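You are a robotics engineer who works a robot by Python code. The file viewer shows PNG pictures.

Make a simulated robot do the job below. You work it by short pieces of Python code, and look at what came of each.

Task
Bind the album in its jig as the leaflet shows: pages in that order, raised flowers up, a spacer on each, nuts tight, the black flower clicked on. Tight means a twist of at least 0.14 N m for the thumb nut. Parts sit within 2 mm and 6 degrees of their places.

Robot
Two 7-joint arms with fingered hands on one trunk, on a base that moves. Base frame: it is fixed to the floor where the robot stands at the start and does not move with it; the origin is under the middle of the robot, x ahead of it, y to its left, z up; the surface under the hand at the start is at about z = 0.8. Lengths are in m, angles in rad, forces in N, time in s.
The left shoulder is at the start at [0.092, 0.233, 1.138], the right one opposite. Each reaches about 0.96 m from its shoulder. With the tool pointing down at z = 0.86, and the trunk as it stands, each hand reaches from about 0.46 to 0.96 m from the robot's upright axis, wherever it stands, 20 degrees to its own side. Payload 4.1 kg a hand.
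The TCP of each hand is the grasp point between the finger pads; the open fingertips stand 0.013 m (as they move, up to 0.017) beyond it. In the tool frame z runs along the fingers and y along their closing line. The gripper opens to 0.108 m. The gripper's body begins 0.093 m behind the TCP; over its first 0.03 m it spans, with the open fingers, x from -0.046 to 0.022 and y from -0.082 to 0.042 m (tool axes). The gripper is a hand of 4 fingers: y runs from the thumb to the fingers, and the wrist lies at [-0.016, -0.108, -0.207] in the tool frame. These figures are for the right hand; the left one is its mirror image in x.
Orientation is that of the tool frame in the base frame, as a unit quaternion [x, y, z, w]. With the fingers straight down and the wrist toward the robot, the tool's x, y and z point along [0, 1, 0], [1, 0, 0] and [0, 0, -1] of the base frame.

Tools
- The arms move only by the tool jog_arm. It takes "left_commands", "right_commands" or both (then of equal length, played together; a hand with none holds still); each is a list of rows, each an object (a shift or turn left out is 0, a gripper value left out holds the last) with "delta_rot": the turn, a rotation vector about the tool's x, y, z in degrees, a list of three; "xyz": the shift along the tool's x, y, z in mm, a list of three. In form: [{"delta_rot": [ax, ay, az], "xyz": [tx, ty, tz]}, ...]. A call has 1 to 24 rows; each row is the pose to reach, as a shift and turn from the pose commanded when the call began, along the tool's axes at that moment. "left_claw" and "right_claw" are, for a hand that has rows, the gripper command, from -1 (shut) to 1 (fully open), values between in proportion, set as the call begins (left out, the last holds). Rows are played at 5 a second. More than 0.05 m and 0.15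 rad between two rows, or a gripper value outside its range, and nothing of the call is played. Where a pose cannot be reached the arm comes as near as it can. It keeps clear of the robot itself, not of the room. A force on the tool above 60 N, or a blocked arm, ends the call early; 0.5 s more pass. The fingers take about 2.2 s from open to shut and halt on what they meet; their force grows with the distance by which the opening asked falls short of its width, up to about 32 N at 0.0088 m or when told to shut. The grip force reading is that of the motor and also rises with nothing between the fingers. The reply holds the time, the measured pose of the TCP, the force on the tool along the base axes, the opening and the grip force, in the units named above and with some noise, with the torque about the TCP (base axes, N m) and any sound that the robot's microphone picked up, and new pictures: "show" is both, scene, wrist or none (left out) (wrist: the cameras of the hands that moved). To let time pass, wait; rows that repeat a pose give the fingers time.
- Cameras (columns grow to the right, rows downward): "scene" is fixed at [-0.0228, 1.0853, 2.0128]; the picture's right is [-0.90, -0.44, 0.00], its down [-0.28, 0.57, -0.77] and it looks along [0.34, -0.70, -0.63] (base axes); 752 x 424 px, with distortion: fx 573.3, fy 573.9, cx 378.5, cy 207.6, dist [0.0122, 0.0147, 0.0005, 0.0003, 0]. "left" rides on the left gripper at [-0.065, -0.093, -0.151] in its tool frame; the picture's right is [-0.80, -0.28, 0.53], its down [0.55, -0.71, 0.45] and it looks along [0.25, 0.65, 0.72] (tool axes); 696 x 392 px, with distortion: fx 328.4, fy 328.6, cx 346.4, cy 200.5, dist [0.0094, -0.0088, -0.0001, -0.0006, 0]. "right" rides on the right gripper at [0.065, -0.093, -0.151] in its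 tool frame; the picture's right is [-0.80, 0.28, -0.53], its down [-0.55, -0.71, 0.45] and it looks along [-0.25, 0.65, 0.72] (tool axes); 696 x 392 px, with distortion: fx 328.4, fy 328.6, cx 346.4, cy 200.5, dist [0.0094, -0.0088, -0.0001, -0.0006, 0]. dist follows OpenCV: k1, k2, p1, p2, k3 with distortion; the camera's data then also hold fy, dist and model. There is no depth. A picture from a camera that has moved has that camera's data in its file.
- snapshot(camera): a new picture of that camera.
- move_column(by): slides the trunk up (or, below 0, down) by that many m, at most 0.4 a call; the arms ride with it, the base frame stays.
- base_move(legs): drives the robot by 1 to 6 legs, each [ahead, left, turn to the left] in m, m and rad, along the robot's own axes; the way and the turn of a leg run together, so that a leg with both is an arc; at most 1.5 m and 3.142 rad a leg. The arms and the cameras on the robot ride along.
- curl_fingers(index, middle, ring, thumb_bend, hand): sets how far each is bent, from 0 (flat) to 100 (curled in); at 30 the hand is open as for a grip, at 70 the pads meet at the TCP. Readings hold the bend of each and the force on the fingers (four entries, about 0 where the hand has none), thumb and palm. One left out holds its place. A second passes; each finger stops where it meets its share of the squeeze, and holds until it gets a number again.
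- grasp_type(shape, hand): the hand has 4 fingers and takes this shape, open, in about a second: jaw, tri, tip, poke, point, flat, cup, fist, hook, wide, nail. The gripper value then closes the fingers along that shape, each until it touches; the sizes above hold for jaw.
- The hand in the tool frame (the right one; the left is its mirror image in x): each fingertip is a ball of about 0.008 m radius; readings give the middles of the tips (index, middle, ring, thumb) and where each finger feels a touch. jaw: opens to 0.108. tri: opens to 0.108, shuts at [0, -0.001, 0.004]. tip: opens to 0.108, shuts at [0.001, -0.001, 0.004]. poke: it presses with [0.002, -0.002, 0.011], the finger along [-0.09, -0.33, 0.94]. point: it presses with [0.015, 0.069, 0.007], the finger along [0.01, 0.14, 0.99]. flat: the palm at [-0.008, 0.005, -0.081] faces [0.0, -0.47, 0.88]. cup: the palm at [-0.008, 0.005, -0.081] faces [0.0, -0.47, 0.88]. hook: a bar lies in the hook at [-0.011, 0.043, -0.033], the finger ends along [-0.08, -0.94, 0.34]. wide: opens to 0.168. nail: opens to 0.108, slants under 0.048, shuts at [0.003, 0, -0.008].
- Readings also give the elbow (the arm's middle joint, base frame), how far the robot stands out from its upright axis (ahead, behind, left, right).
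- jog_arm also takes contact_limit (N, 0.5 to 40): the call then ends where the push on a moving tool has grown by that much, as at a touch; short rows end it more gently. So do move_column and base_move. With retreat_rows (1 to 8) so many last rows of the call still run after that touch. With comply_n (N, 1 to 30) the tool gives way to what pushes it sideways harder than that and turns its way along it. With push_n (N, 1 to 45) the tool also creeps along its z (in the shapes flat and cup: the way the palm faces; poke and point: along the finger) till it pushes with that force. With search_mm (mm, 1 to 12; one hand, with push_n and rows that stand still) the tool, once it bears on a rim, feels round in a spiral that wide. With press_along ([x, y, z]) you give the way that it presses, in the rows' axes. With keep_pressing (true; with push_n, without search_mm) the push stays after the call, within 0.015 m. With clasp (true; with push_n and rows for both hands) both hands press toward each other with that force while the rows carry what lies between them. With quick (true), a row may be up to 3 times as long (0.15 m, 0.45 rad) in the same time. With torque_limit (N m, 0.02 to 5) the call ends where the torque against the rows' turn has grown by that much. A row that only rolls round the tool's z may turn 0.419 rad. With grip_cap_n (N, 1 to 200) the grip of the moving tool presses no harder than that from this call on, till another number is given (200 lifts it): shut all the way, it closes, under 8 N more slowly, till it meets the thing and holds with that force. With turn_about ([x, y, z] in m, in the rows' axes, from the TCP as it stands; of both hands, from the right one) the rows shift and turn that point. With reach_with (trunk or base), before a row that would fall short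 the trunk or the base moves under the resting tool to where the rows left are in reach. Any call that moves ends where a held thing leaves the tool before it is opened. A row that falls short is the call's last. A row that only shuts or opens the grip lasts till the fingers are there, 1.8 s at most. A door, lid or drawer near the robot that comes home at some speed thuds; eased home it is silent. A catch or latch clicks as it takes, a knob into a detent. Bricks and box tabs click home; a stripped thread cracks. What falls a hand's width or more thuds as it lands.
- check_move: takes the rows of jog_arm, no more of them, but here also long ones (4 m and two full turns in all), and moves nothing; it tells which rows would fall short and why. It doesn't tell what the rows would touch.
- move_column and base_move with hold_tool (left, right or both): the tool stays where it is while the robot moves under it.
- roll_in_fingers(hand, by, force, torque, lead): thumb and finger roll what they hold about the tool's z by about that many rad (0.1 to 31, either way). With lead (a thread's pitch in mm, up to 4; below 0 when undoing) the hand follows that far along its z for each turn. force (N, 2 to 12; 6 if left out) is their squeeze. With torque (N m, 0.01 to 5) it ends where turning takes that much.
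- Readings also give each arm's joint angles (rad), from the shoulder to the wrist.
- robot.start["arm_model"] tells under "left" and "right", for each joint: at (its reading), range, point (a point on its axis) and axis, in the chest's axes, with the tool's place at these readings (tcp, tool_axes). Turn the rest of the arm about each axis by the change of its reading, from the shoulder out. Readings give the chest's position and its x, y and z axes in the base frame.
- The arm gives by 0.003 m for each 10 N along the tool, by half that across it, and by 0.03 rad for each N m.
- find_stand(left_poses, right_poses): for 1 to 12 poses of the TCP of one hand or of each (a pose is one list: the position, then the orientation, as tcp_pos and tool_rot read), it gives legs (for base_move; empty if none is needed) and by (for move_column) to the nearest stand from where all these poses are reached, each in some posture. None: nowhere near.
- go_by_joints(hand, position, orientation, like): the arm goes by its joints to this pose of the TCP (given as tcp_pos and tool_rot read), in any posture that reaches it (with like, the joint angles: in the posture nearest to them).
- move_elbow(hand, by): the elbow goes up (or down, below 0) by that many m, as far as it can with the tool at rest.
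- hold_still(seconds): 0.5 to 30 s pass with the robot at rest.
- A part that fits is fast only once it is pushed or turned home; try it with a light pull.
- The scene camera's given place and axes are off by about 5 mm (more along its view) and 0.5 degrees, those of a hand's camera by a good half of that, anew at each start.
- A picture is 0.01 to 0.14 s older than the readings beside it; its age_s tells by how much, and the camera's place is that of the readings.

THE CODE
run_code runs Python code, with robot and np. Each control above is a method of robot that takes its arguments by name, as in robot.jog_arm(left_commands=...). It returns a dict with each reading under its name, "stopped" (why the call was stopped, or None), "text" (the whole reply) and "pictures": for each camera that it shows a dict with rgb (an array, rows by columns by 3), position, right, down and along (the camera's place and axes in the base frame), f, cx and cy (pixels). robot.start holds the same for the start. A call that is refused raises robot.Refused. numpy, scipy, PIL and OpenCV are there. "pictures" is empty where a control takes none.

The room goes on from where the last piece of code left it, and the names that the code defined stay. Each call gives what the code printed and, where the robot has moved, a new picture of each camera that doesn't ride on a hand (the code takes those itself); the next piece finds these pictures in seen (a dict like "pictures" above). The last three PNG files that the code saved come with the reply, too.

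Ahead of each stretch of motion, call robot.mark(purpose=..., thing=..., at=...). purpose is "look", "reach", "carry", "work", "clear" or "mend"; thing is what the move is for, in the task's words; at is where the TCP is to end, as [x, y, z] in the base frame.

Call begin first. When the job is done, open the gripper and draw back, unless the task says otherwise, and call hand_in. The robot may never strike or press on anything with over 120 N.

Request:
begin()

```text
The code runs in /workdir/runs/start0.
t: 0.0
left_tcp_pos: [0.6753, 0.0083, 1.0866]
left_tool_rot: [0.707, 0.707, 0.0, -0.001]
left_contact_force: [-0.4, -0.9, 0.0]
left_moment: [0.0, -0.03, 0.02]
left_finger_gap: 0.1078
left_finger_force: 0.1
left_shape: jaw
left_bend: [30.0, 30.0, 30.0, 30.0]
left_finger forces: [0.1, 0.0, 0.1, 0.1, 0.1, 0.0]
left_fingertips: [[-0.0093, 0.0615, 0.0044], [0.0095, 0.0602, 0.0031], [0.0277, 0.0626, 0.0007], [0.0068, -0.0612, 0.0022]]
left_joint angles: [1.497, 0.609, -0.948, 1.819, 1.011, -1.778, 1.349]
left_elbow: [0.4631, 0.325, 1.1579]
right_tcp_pos: [0.3919, -0.4039, 1.045]
right_tool_rot: [0.707, 0.707, 0.0, -0.001]
right_contact_force: [0.5, 1.4, -0.1]
right_moment: [0.0, -0.02, 0.02]
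right_finger_gap: 0.1075
right_finger_force: 0.0
right_shape: jaw
right_bend: [30.0, 30.0, 30.0, 30.0]
right_finger forces: [0.0, 0.1, 0.1, 0.0, 0.0, 0.0]
right_fingertips: [[0.0094, 0.0606, 0.0046], [-0.0103, 0.062, 0.0046], [-0.0285, 0.0625, 0.0002], [-0.0071, -0.0612, 0.0019]]
right_joint angles: [-0.26, 1.513, 0.812, 2.236, -1.607, 1.496, -2.576]
right_elbow: [0.0557, -0.6226, 1.1195]
trunk travel left (down, up): [-0.625, 0.315]
robot x, y, heading: [-0.0, 0.0009, -0.005]
stands out: [0.756, 0.289, 0.39, 0.695]
chest position: [0.0028, -0.0018, 1.1185]
chest axes: [[1.0, 0.0, -0.0033], [0.0, 1.0, 0.0017], [0.0033, -0.0017, 1.0]]
at 0 s; pictures: scene
```

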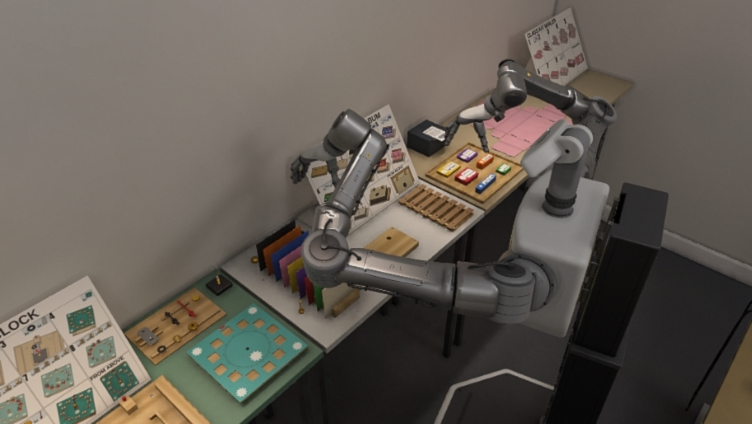

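```python
from PIL import Image
import cv2, json
print(robot.start.keys())
print(robot.start['arm_model'])
def save(p,name,s=1):
    im=Image.fromarray(p['rgb'])
    if s!=1: im=im.resize((int(im.width*s),int(im.height*s)),Image.LANCZOS)
    im.save(name)
P={}
for c in ['scene','left','right']:
    r=robot.snapshot(camera=c)
    p=r['pictures'][c]
    print(c,{k:v for k,v in p.items() if k!='rgb'})
    P[c]=p
    save(p,c+'.png',2)
```

```text
dict_keys(['stopped', 'text', 't', 'left_tcp_pos', 'left_tool_rot', 'left_contact_force', 'left_moment', 'left_finger_gap', 'left_finger_force', 'left_shape', 'left_bend', 'left_finger forces', 'left_fingertips', 'left_joint angles', 'left_elbow', 'right_tcp_pos', 'right_tool_rot', 'right_contact_force', 'right_moment', 'right_finger_gap', 'right_finger_force', 'right_shape', 'right_bend', 'right_finger forces', 'right_fingertips', 'right_joint angles', 'right_elbow', 'trunk travel left (down, up)', 'robot x, y, heading', 'stands out', 'chest position', 'chest axes', 'pictures', 'arm_model'])
{'left': {'at': [1.49697, 0.60947, -0.94684, 1.81898, 1.01037, -1.77901, 1.34879], 'range': [[-1.15192, 2.96706], [-0.40143, 2.56563], [-2.56563, 2.56563], [0.03491, 2.51327], [-2.86234, 2.86234], [-2.00713, 2.00713], [-3.00197, 3.00197]], 'point': [[0.0663, 0.1676, 0.0002], [0.0879, 0.2353, 0.0194], [0.197, 0.2711, 0.0223], [0.4607, 0.3261, 0.0391], [0.4969, 0.2279, 0.0737], [0.5578, 0.0283, 0.179], [0.5912, 0.0282, 0.1352]], 'axis': [[0.001, -0.9559, -0.2938], [0.0706, -0.2931, 0.9535], [-0.9498, -0.3117, -0.0254], [0.1207, -0.2902, -0.9493], [-0.0463, 0.9536, -0.2974], [-0.7757, -0.222, -0.5907], [-0.6062, 0.0018, 0.7953]], 'slides': [False, False, False, False, False, False, False], 'tcp': [0.6672, 0.0116, -0.0274], 'tool_axes': [[-0.0003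, 1.0, -0.0025], [1.0, 0.0003, 0.0055], [0.0055, -0.0025, -1.0]]}, 'right': {'at': [-0.2597, 1.5132, 0.81105, 2.23559, -1.60745, 1.49575, -2.57663], 'range': [[-1.15192, 2.96706], [-0.40143, 2.56563], [-2.56563, 2.56563], [0.03491, 2.51327], [-2.86234, 2.86234], [-2.00713, 2.00713], [-3.00197, 3.00197]], 'point': [[0.0663, -0.1637, 0.0008], [0.0607, -0.2371, 0.0016], [0.0504, -0.3514, -0.0035], [0.0528, -0.6212, 0.0013], [0.1424, -0.5913, 0.0581], [0.2751, -0.4161, 0.1378], [0.3085, -0.4162, 0.0941]], 'axis': [[-0.001, -0.9548, 0.2972], [-0.9673, 0.0763, 0.242], [-0.0897, -0.995, -0.0449], [-0.5378, 0.0105, 0.843], [0.7151, 0.5353, 0.4496], [-0.4266, 0.8437, -0.326], [0.6059, -0.0011, -0.7956]], 'slides': [False, False, False, False, False, False, False], 'tcp': [0.3844, -0.4002, -0.0686], 'tool_axes': [[-0.0007, 1.0, -0.0019], [1.0, 0.0007, 0.0051], [0.0051, -0.0019, -1.0]]}}
scene {'position': array([-0.0228,  1.0853,  2.0128]), 'right': array([-0.8998, -0.4364,  0.    ]), 'down': array([-0.2763,  0.5696, -0.7741]), 'along': array([ 0.3378, -0.6965, -0.6331]), 'f': 573.3, 'cx': 378.5, 'cy': 207.6, 'fy': 573.9, 'dist': array([0.0122, 0.0147, 0.0005, 0.0003, 0.    ]), 'model': 'radial', 'age_s': 0.023}
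left {'position': array([ 0.5817, -0.0584,  1.2381]), 'right': array([-0.2853, -0.7964, -0.5332]), 'down': array([-0.7057,  0.551 , -0.4454]), 'along': array([ 0.6485,  0.2492, -0.7192]), 'f': 328.4, 'cx': 346.4, 'cy': 200.5, 'fy': 328.6, 'dist': array([ 0.0094, -0.0088, -0.0001, -0.0006,  0.    ]), 'model': 'radial', 'age_s': 0.043}
right {'position': array([ 0.298 , -0.3402,  1.1967]), 'right': array([ 0.2844, -0.7993,  0.5294]), 'down': array([-0.706 , -0.5481, -0.4484]), 'along': array([ 0.6486, -0.2462, -0.7202]), 'f': 328.4, 'cx': 346.4, 'cy': 200.5, 'fy': 328.6, 'dist': array([ 0.0094, -0.0088, -0.0001, -0.0006,  0.    ]), 'model': 'radial', 'age_s': 0.035}
at 0 s; pictures: scene.png, left.png, right.png
```

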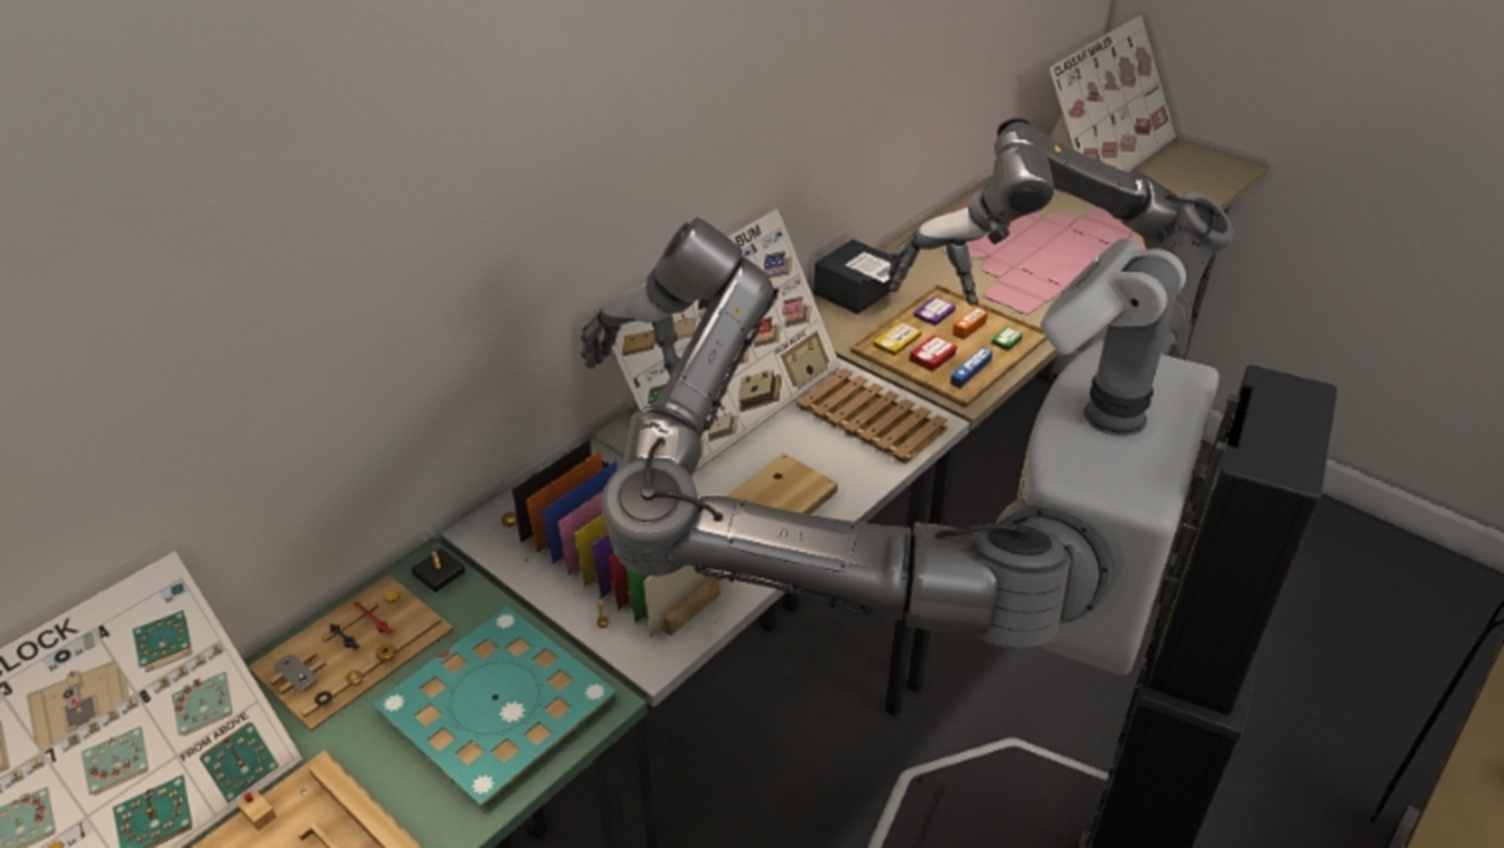

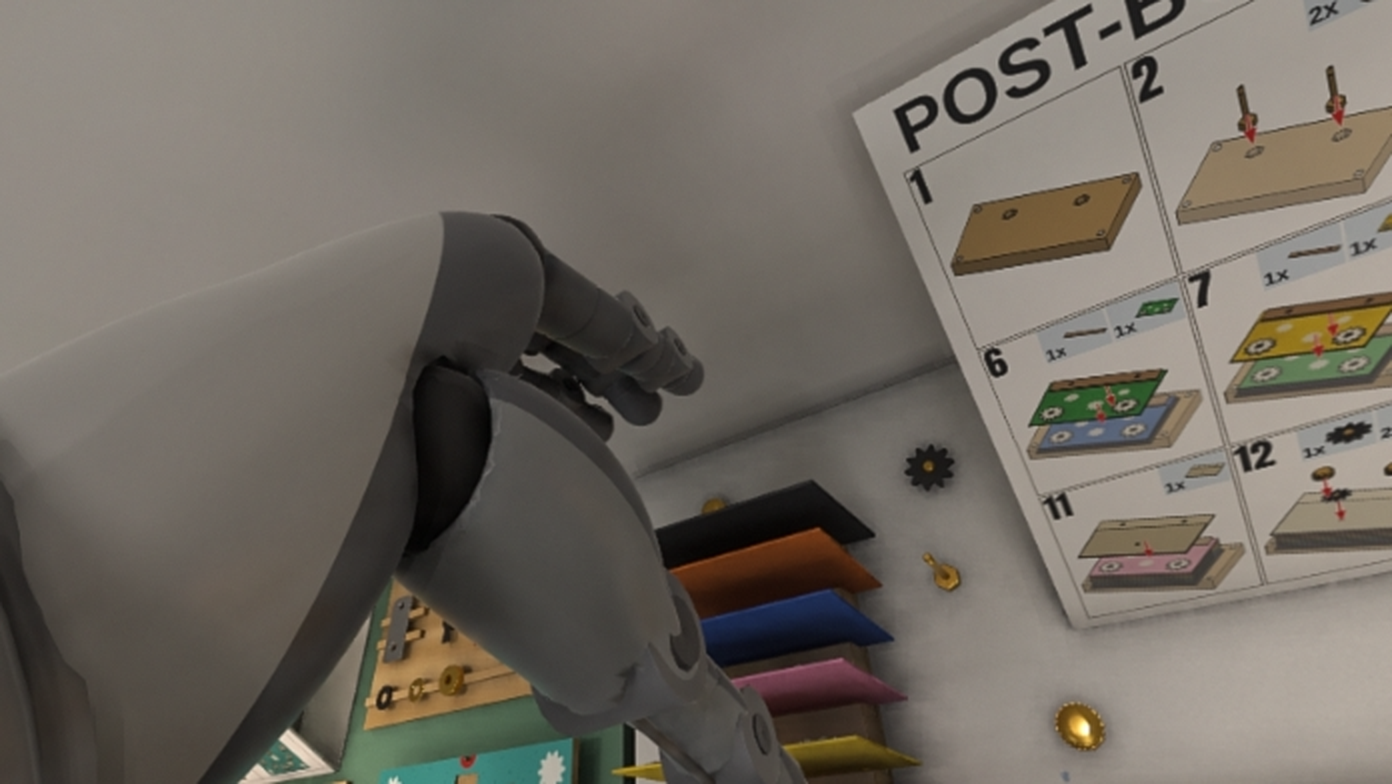

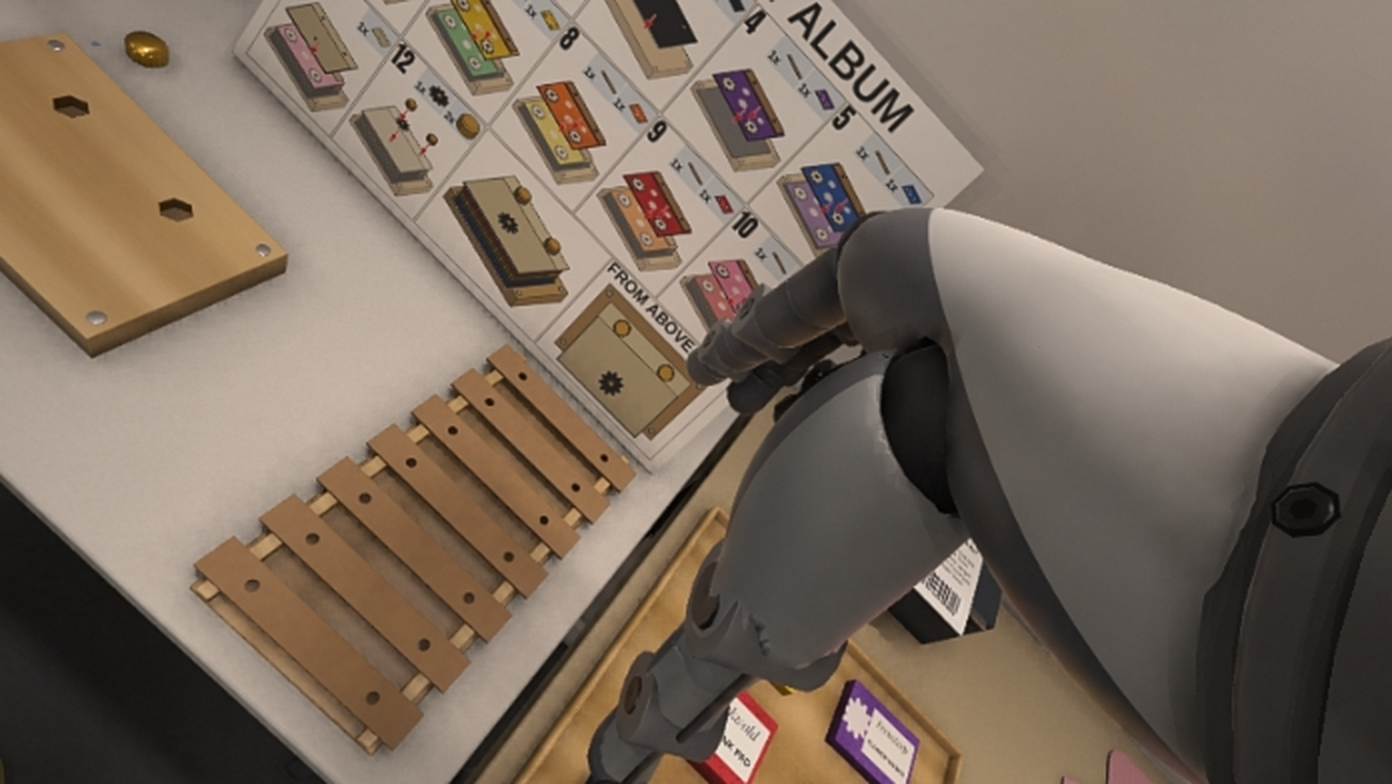

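```python
from scipy.spatial.transform import Rotation as Rot
def Kd(p):
    K=np.array([[p['f'],0,p['cx']],[0,p.get('fy',p['f']),p['cy']],[0,0,1.]])
    return K,np.array(p['dist'],float)
def Rc(p):
    M=np.array([p['right'],p['down'],p['along']],float)
    U,S,Vt=np.linalg.svd(M); return U@Vt
def ray(p,u,v):
    K,d=Kd(p)
    x=cv2.undistortPoints(np.array([[[u,v]]],float),K,d)[0,0]
    r=Rc(p).T@np.array([x[0],x[1],1.]); return r/np.linalg.norm(r)
def onz(p,u,v,z):
    r=ray(p,u,v); o=np.array(p['position']); return o+r*(z-o[2])/r[2]
def onplane(p,u,v,p0,n):
    r=ray(p,u,v); o=np.array(p['position']); return o+r*np.dot(np.array(p0)-o,n)/np.dot(r,n)
def proj(p,X):
    X=np.atleast_2d(np.array(X,float)); K,d=Kd(p)
    c=(X-np.array(p['position']))@Rc(p).T
    x=c[:,0]/c[:,2]; y=c[:,1]/c[:,2]; r2=x*x+y*y
    k=1+d[0]*r2+d[1]*r2*r2+d[4]*r2**3
    xd=x*k+2*d[2]*x*y+d[3]*(r2+2*x*x); yd=y*k+d[2]*(r2+2*y*y)+2*d[3]*x*y
    out=np.c_[K[0,0]*xd+K[0,2],K[1,1]*yd+K[1,2]]
    out[(c[:,2]<=0)|(r2>3)]=-1e4
    return out
def tri(obs):
    A=np.zeros((3,3));b=np.zeros(3)
    for p,u,v in obs:
        r=ray(p,u,v);M=np.eye(3)-np.outer(r,r);A+=M;b+=M@np.array(p['position'])
    X=np.linalg.solve(A,b)
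    return X,[np.round(proj(p,X)[0]-[u,v],1) for p,u,v in obs]
def rect(p,o,eu,ev,W,H,res):
    uu,vv=np.meshgrid(np.arange(W),np.arange(H))
    X=np.array(o)+res*(uu.reshape(-1,1)*np.array(eu)+vv.reshape(-1,1)*np.array(ev))
    m=proj(p,X).astype(np.float32).reshape(H,W,2)
    return cv2.remap(p['rgb'],m[...,0],m[...,1],cv2.INTER_CUBIC)
def top(p,x0,x1,y0,y1,z,res=0.0005,name=None,grid=0.02):
    # up=+x, left=+y
    W=int(round((y1-y0)/res));H=int(round((x1-x0)/res))
    im=rect(p,[x1,y1,z],[0,-1,0],[-1,0,0],W,H,res).copy()
    if grid:
        for x in np.arange(np.ceil(x0/grid)*grid,x1,grid):
            v=int(round((x1-x)/res)); cv2.line(im,(0,v),(8,v),(0,255,255),1); cv2.putText(im,'%.2f'%x,(10,v+4),0,0.38,(0,255,255),1)
            for y in np.arange(np.ceil(y0/grid)*grid,y1,grid):
                u=int(round((y1-y)/res)); cv2.circle(im,(u,v),1,(0,255,255),-1)
        for y in np.arange(np.ceil(y0/grid)*grid,y1,grid):
            u=int(round((y1-y)/res)); cv2.line(im,(u,0),(u,8),(0,255,255),1); cv2.putText(im,'%.2f'%y,(u-14,20),0,0.35,(0,255,255),1)
    if name: Image.fromarray(im).save(name)
    return im
def crop(p,u0,v0,u1,v1,s,name,ticks=True,gain=1):
    im=p['rgb'][v0:v1,u0:u1]
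    im=cv2.resize(im,None,fx=s,fy=s,interpolation=cv2.INTER_CUBIC).copy()
    if gain!=1: im=(255*(im/255.)**(1/gain)).astype(np.uint8)
    if ticks:
        st=10 if s>=5 else 20
        for u in range((u0//st+1)*st,u1,st):
            x=int((u-u0+.5)*s); cv2.line(im,(x,0),(x,6),(0,255,255),1); cv2.putText(im,str(u),(x-10,18),0,0.35,(0,255,255),1)
        for v in range((v0//st+1)*st,v1,st):
            y=int((v-v0+.5)*s); cv2.line(im,(0,y),(6,y),(0,255,255),1); cv2.putText(im,str(v),(8,y+4),0,0.35,(0,255,255),1)
    if name: Image.fromarray(im).save(name)
    return im
def avg(cam,n=6):
    ps=[robot.snapshot(camera=cam)['pictures'][cam] for i in range(n)]
    p=dict(ps[-1]); p['rgb']=np.mean([q['rgb'].astype(float) for q in ps],0).round().astype(np.uint8)
    for k in ['position','right','down','along']: p[k]=np.mean([q[k] for q in ps],0)
    return p
P={c:avg(c) for c in ['scene','left','right']}
P0=dict(P)
crop(P['scene'],210,90,500,360,5,'a.png',gain=1.2)
crop(P['left'],410,0,696,392,4,'b.png',gain=1.2)
crop(P['right'],100,0,500,260,4,'c.png',gain=1.2)
```

```text
at 0 s; pictures: a.png, b.png, c.png
```

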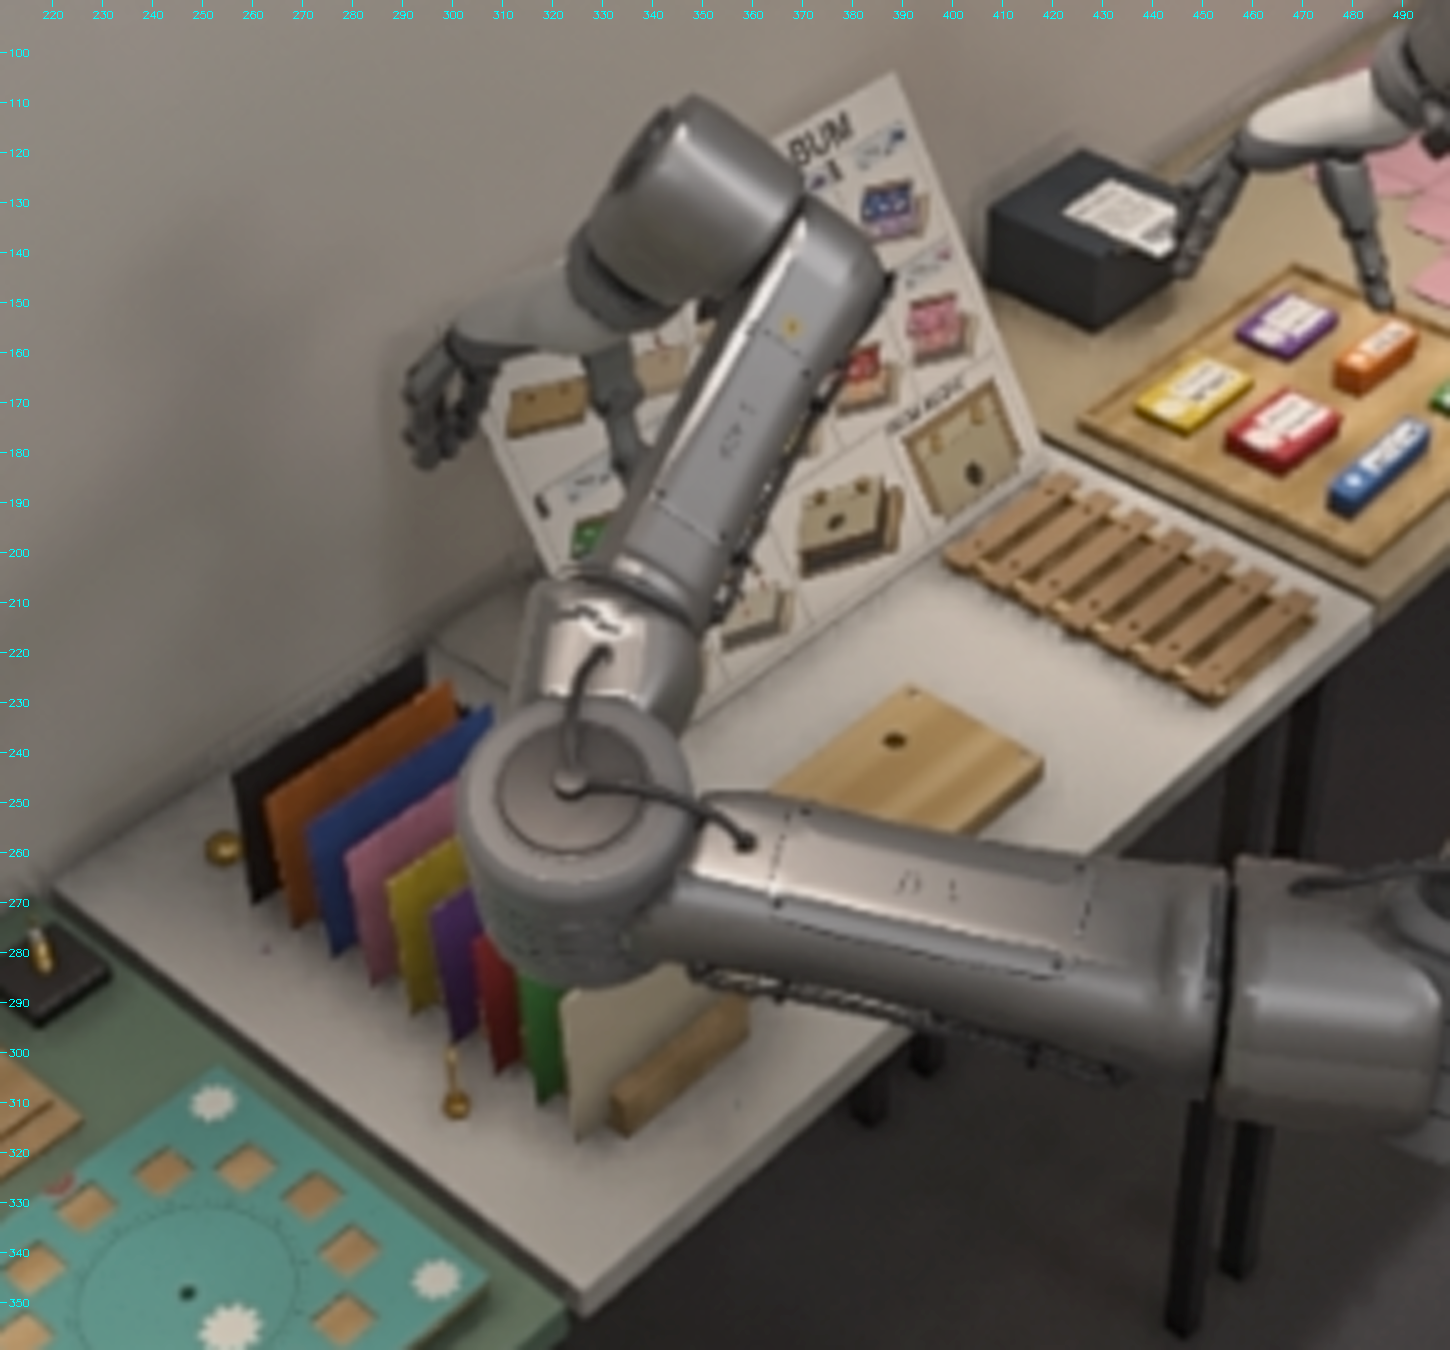

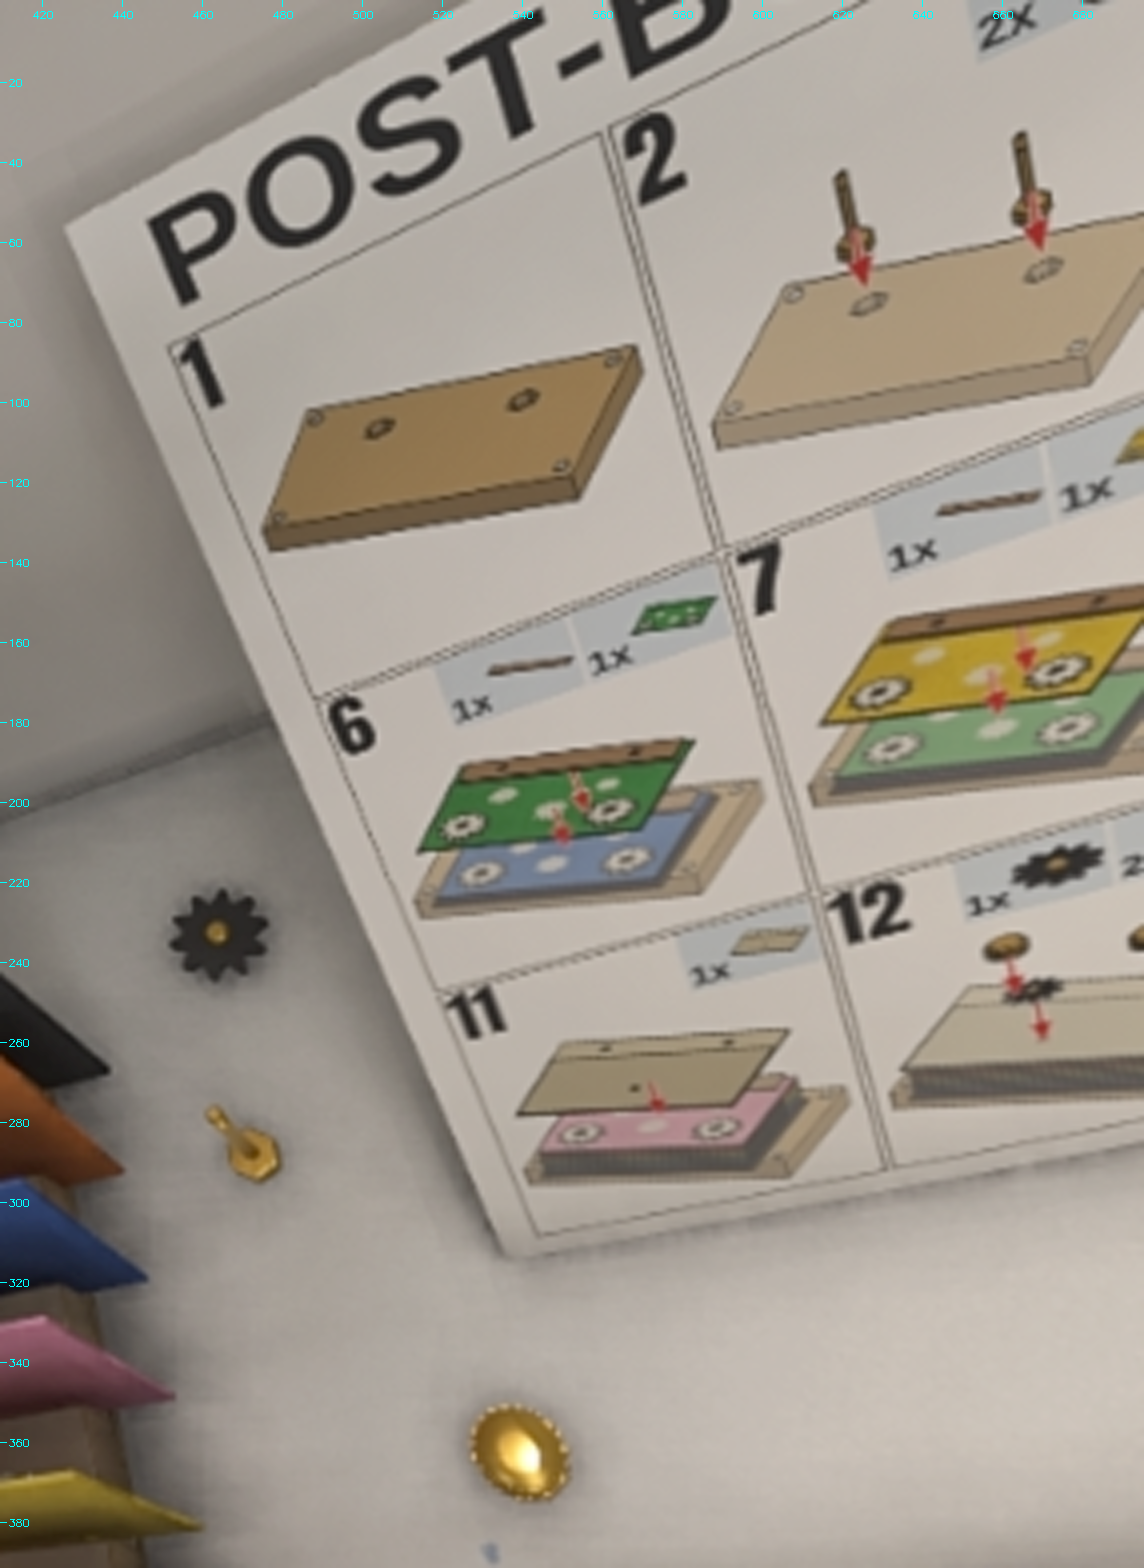

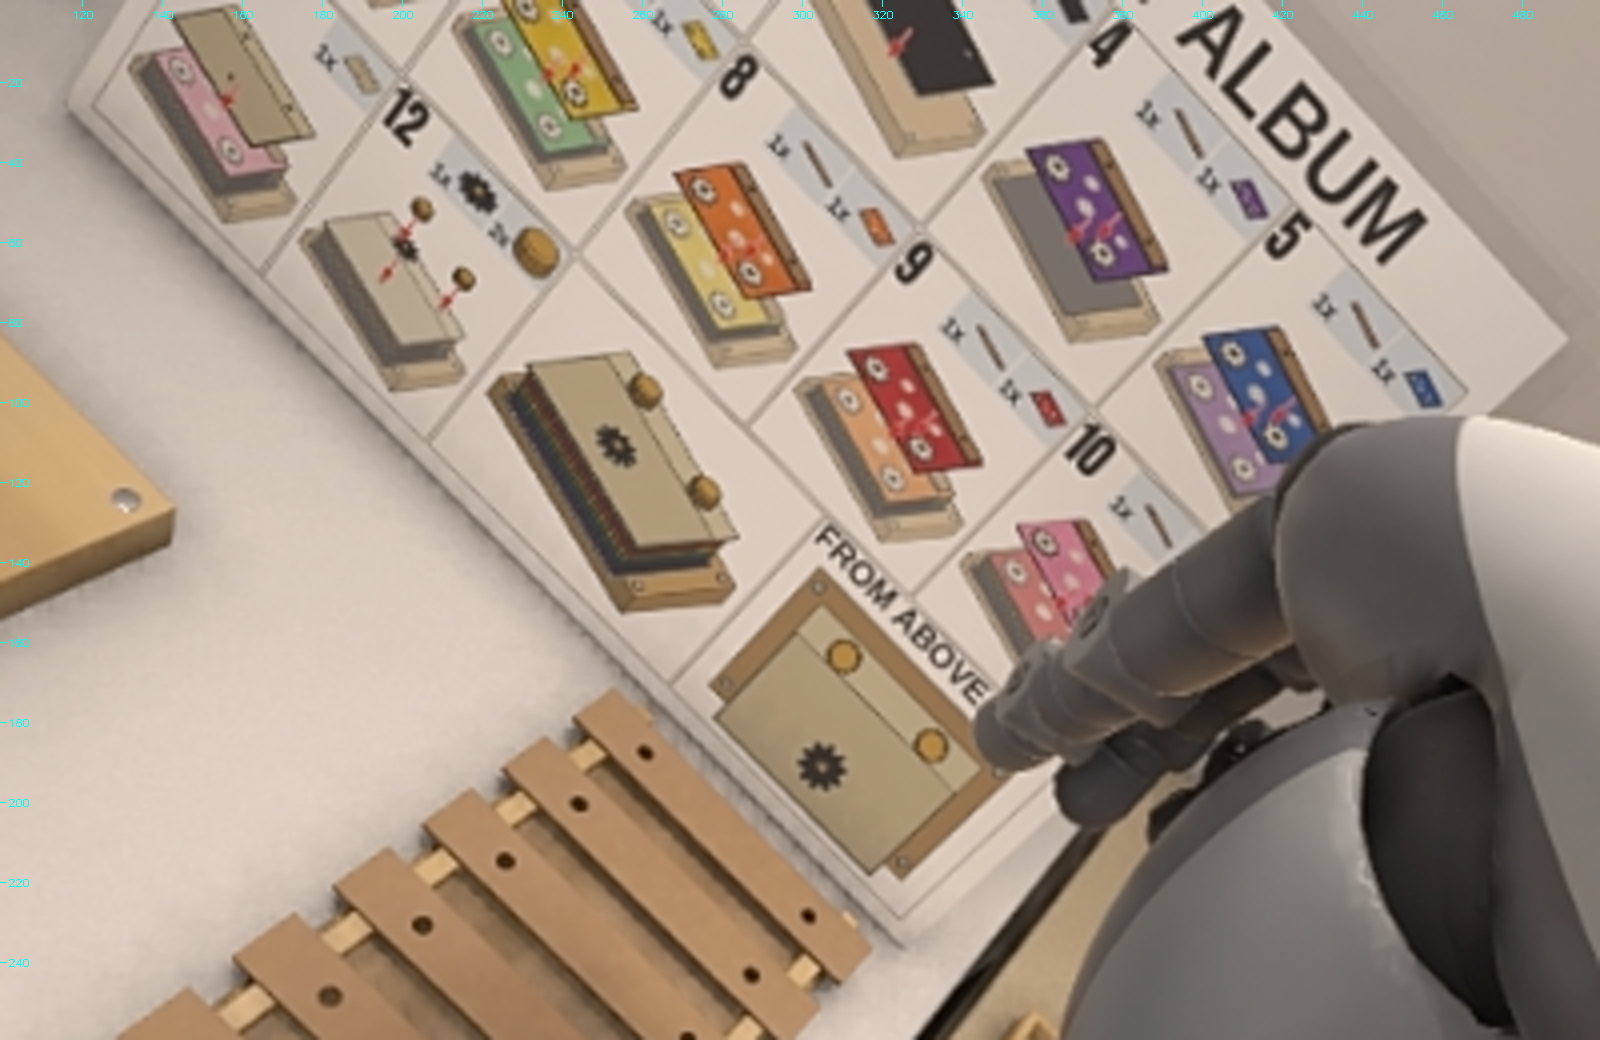

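```python
S,L,R=P['scene'],P['left'],P['right']
print('leaf BL',tri([(L,535,313),(R,116,25)]))
print('leaf TR',tri([(S,388,103.5),(R,491.5,84.5)]))
print('nut',tri([(L,539,362.5),(R,73.5,24.5)]))
print('speck',tri([(L,532,388),(R,47.5,22)]))
print('hole',tri([(S,388.5,237.5),(R,88,104.5)]))
print('jig corner',tri([(S,391.7,226),(R,143.5,127)]))
print('black top R',tri([(S,294,220),(L,406,240)]))
print('orange top R',tri([(S,299,225),(L,409,264)]))
top(S,0.3,0.95,-0.45,0.5,0.8,0.0007,'a.png',0.05)
top(R,0.3,0.8,-0.45,0.2,0.8,0.0005,'b.png',0.05)
top(L,0.55,0.95,-0.1,0.45,0.8,0.0005,'c.png',0.05)
```

```text
leaf BL (array([ 0.67073066, -0.06612015,  0.81143929]), [array([ 0.2, -0.9]), array([-0.9, -0.1])])
leaf TR (array([ 0.7079359 , -0.4985691 ,  1.05670128]), [array([ 0.4, -2.8]), array([-8.1,  2.6])])
nut (array([ 0.62866818, -0.04118826,  0.81061549]), [array([ 0.3, -1.6]), array([-1.7, -0.3])])
speck (array([ 0.61209464, -0.02138241,  0.80585648]), [array([ 0.4, -2.1]), array([-2.2, -0.4])])
hole (array([ 0.53720741, -0.12994746,  0.80337445]), [array([-1.6, -1.5]), array([-4.4,  4.1])])
jig corner (array([ 0.55284141, -0.18702059,  0.80130978]), [array([-1.6, -1.6]), array([-4.3,  4.3])])
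black top R (array([0.78529639, 0.01009367, 0.88687405]), [array([-0.7, -0.5]), array([1.4, 1.8])])
orange top R (array([0.75943948, 0.02099694, 0.88378325]), [array([-0.3, -0.2]), array([0.6, 0.7])])
at 0 s; pictures: a.png, b.png, c.png
```

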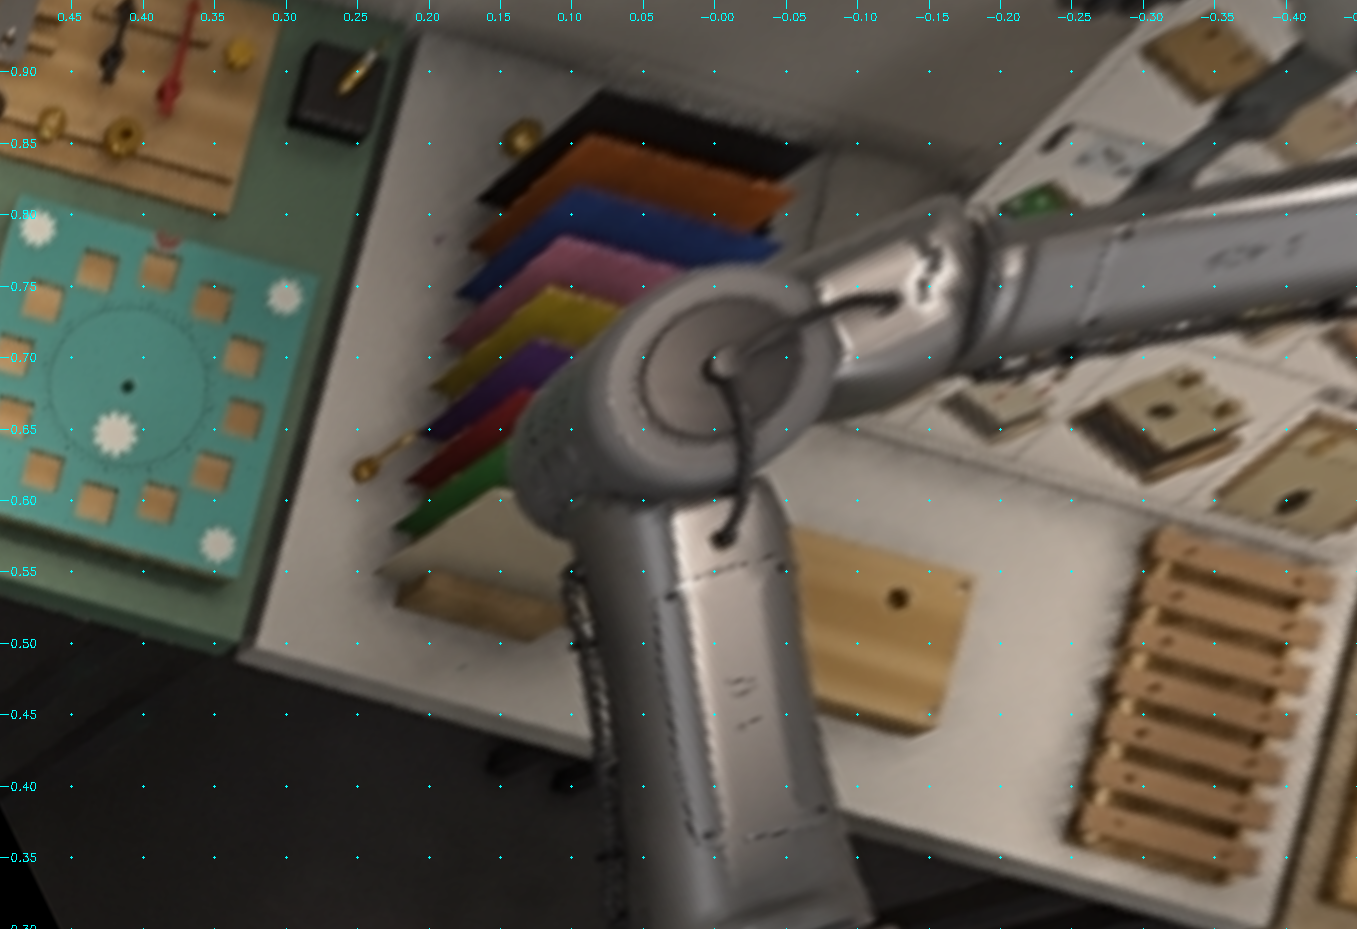

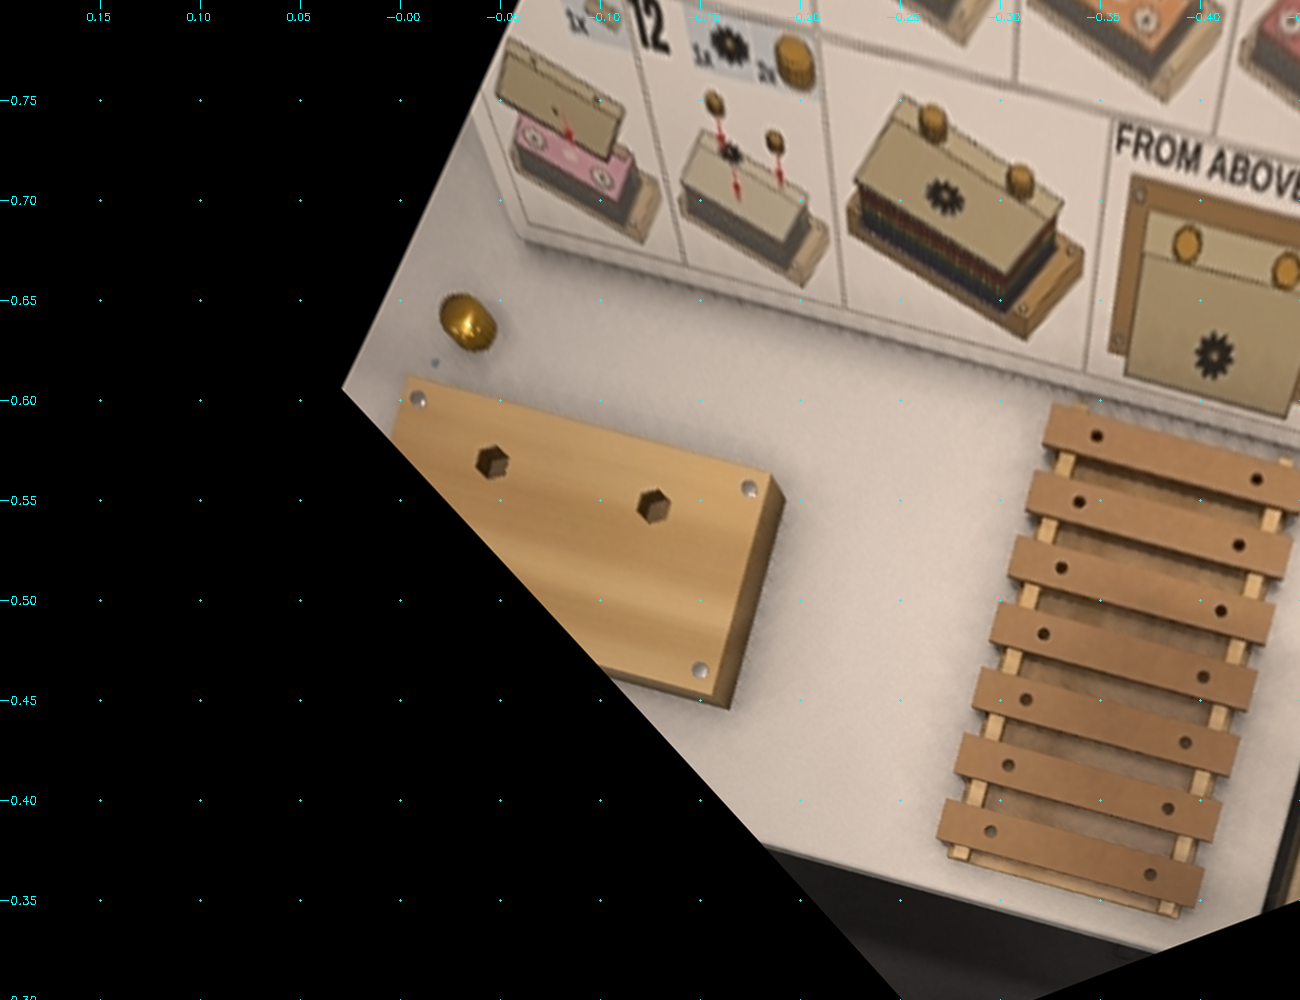

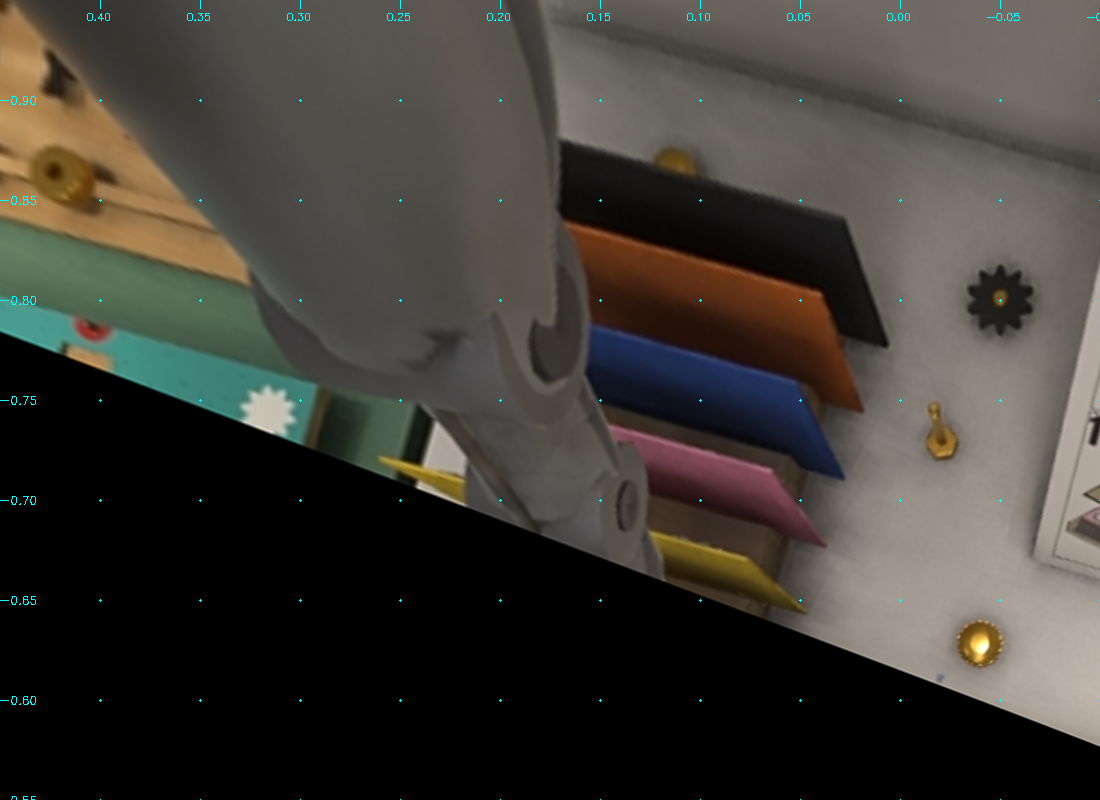

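```python
rs=[robot.snapshot(camera='left') for i in range(8)]
print(rs[0].keys())
print(rs[0]['text'])
for r in rs: print(r.get('t'),r.get('left_tcp_pos'),r.get('left_tool_rot'),r['pictures']['left']['position'],r['pictures']['left']['along'])
print(robot.start['left_tcp_pos'],robot.start['left_tool_rot'],robot.start['left_fingertips'])
print([m for m in dir(robot) if not m.startswith('_')])
```

```text
dict_keys(['stopped', 'text', 'taken', 'pictures'])
taken
None None None [ 0.5817 -0.0584  1.2381] [ 0.6485  0.2492 -0.7192]
None None None [ 0.5817 -0.0584  1.2381] [ 0.6485  0.2492 -0.7192]
None None None [ 0.5817 -0.0584  1.2381] [ 0.6485  0.2492 -0.7192]
None None None [ 0.5817 -0.0584  1.2381] [ 0.6485  0.2492 -0.7192]
None None None [ 0.5817 -0.0584  1.2381] [ 0.6485  0.2492 -0.7192]
None None None [ 0.5817 -0.0584  1.2381] [ 0.6485  0.2492 -0.7192]
None None None [ 0.5817 -0.0584  1.2381] [ 0.6485  0.2492 -0.7192]
None None None [ 0.5817 -0.0584  1.2381] [ 0.6485  0.2492 -0.7192]
[0.6753, 0.0083, 1.0866] [0.707, 0.707, 0.0, -0.001] [[-0.0093, 0.0615, 0.0044], [0.0095, 0.0602, 0.0031], [0.0277, 0.0626, 0.0007], [0.0068, -0.0612, 0.0022]]
['Refused', 'start']
at 0 s; pictures: none, as the robot has not moved
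```

```python
PHI=np.radians(-15.2)
e1=np.array([np.cos(PHI),np.sin(PHI),0]); e2=np.array([-np.sin(PHI),np.cos(PHI),0]); e3=np.array([0,0,1.])
TB=np.c_[e1,e2,e3]   # table axes in base
def W(a,b,z): return TB@np.array([a,b,z])
def T(X): return np.array(X)@TB
def ax(v,deg): return Rot.from_rotvec(np.array(v,float)/np.linalg.norm(v)*np.radians(deg)).as_matrix()
RD=np.c_[e2,e1,-e3]   # fingers down, thumb toward robot
def RT(pitch=0,yaw=0,roll=0):
    # pitch>0: fingers swing from down to forward; yaw about up; roll about table e1
    return ax(e3,yaw)@ax(e1,roll)@ax(-e2,pitch)@RD
print(RT(90))
ST={'last':robot.start}
def pose(h,r=None):
    r=r or ST['last']
    return np.array(r[h+'_tcp_pos']),Rot.from_quat(r[h+'_tool_rot']).as_matrix()
CMD={h:pose(h) for h in ['left','right']}
def row(p0,R0,p,R):
    return {'xyz':[float(v) for v in R0.T@(np.array(p)-p0)*1000],'delta_rot':[float(v) for v in np.degrees(Rot.from_matrix(R0.T@R).as_rotvec())]}
def chk(h,poses):
    p0,R0=CMD[h]
    r=robot.check_move(**{h+'_commands':[row(p0,R0,p,R) for p,R in poses]})
    return r
for nm,X in dict(postA=(0.728,-0.02,.8),postB=(0.62,0.25,.8),h1=(0.565,-0.047,.8),h2=(0.543,-0.127,.8),jigFR=(0.445,-0.165,.8),edge=(0.378,-0.18,.8),nut1=(0.629,-0.04,.8),nut2=(0.86,0.12,.8),flower=(0.8,-0.05,.8),black=(0.785,0.01,.887),beige=(0.548,0.236,.8),wall=(0.885,0,.8),sp1=(0.384,-0.295,.8),sp7=(0.583,-0.348,.8),leaf=(0.67,-0.066,.8)).items(): print(nm,T(X).round(3))
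r=chk('left',[(W(0.75,0.29,0.98),RT()),(W(0.75,0.29,0.88),RT()),(W(0.75,0.29,0.99),RT()),(W(0.55,0.2,0.98),RT(45)),(W(0.475,0.06,0.9),RT(85)),(W(0.475,0.06,0.85),RT(85)),(W(0.44,0.06,0.85),RT(85))])
print(r)
```

```text
[[ 2.62189179e-01 -2.40327662e-16  9.65016494e-01]
 [ 9.65016494e-01  6.77162282e-17 -2.62189179e-01]
 [ 3.03239705e-17  1.00000000e+00  2.22044605e-16]]
postA [0.708 0.172 0.8  ]
postB [0.533 0.404 0.8  ]
h1 [0.558 0.103 0.8  ]
h2 [0.557 0.02  0.8  ]
jigFR [ 0.473 -0.043  0.8  ]
edge [ 0.412 -0.075  0.8  ]
nut1 [0.617 0.126 0.8  ]
nut2 [0.798 0.341 0.8  ]
flower [0.785 0.162 0.8  ]
black [0.755 0.215 0.887]
beige [0.467 0.371 0.8  ]
wall [0.854 0.232 0.8  ]
sp1 [ 0.448 -0.184  0.8  ]
sp7 [ 0.654 -0.183  0.8  ]
leaf [0.664 0.112 0.8  ]
{'stopped': None, 'text': 'every row is in reach\nleft fingertips at the last pose, as now bent (base frame): [[0.445, -0.068, 0.911], [0.45, -0.05, 0.911], [0.451, -0.032, 0.912], [0.437, -0.05, 0.789]]', 'every row is in reach': '', 'left fingertips at the last pose, as now bent (base frame)': [[0.445, -0.068, 0.911], [0.45, -0.05, 0.911], [0.451, -0.032, 0.912], [0.437, -0.05, 0.789]], 'pictures': {}}
at 0 s; pictures: scene
```

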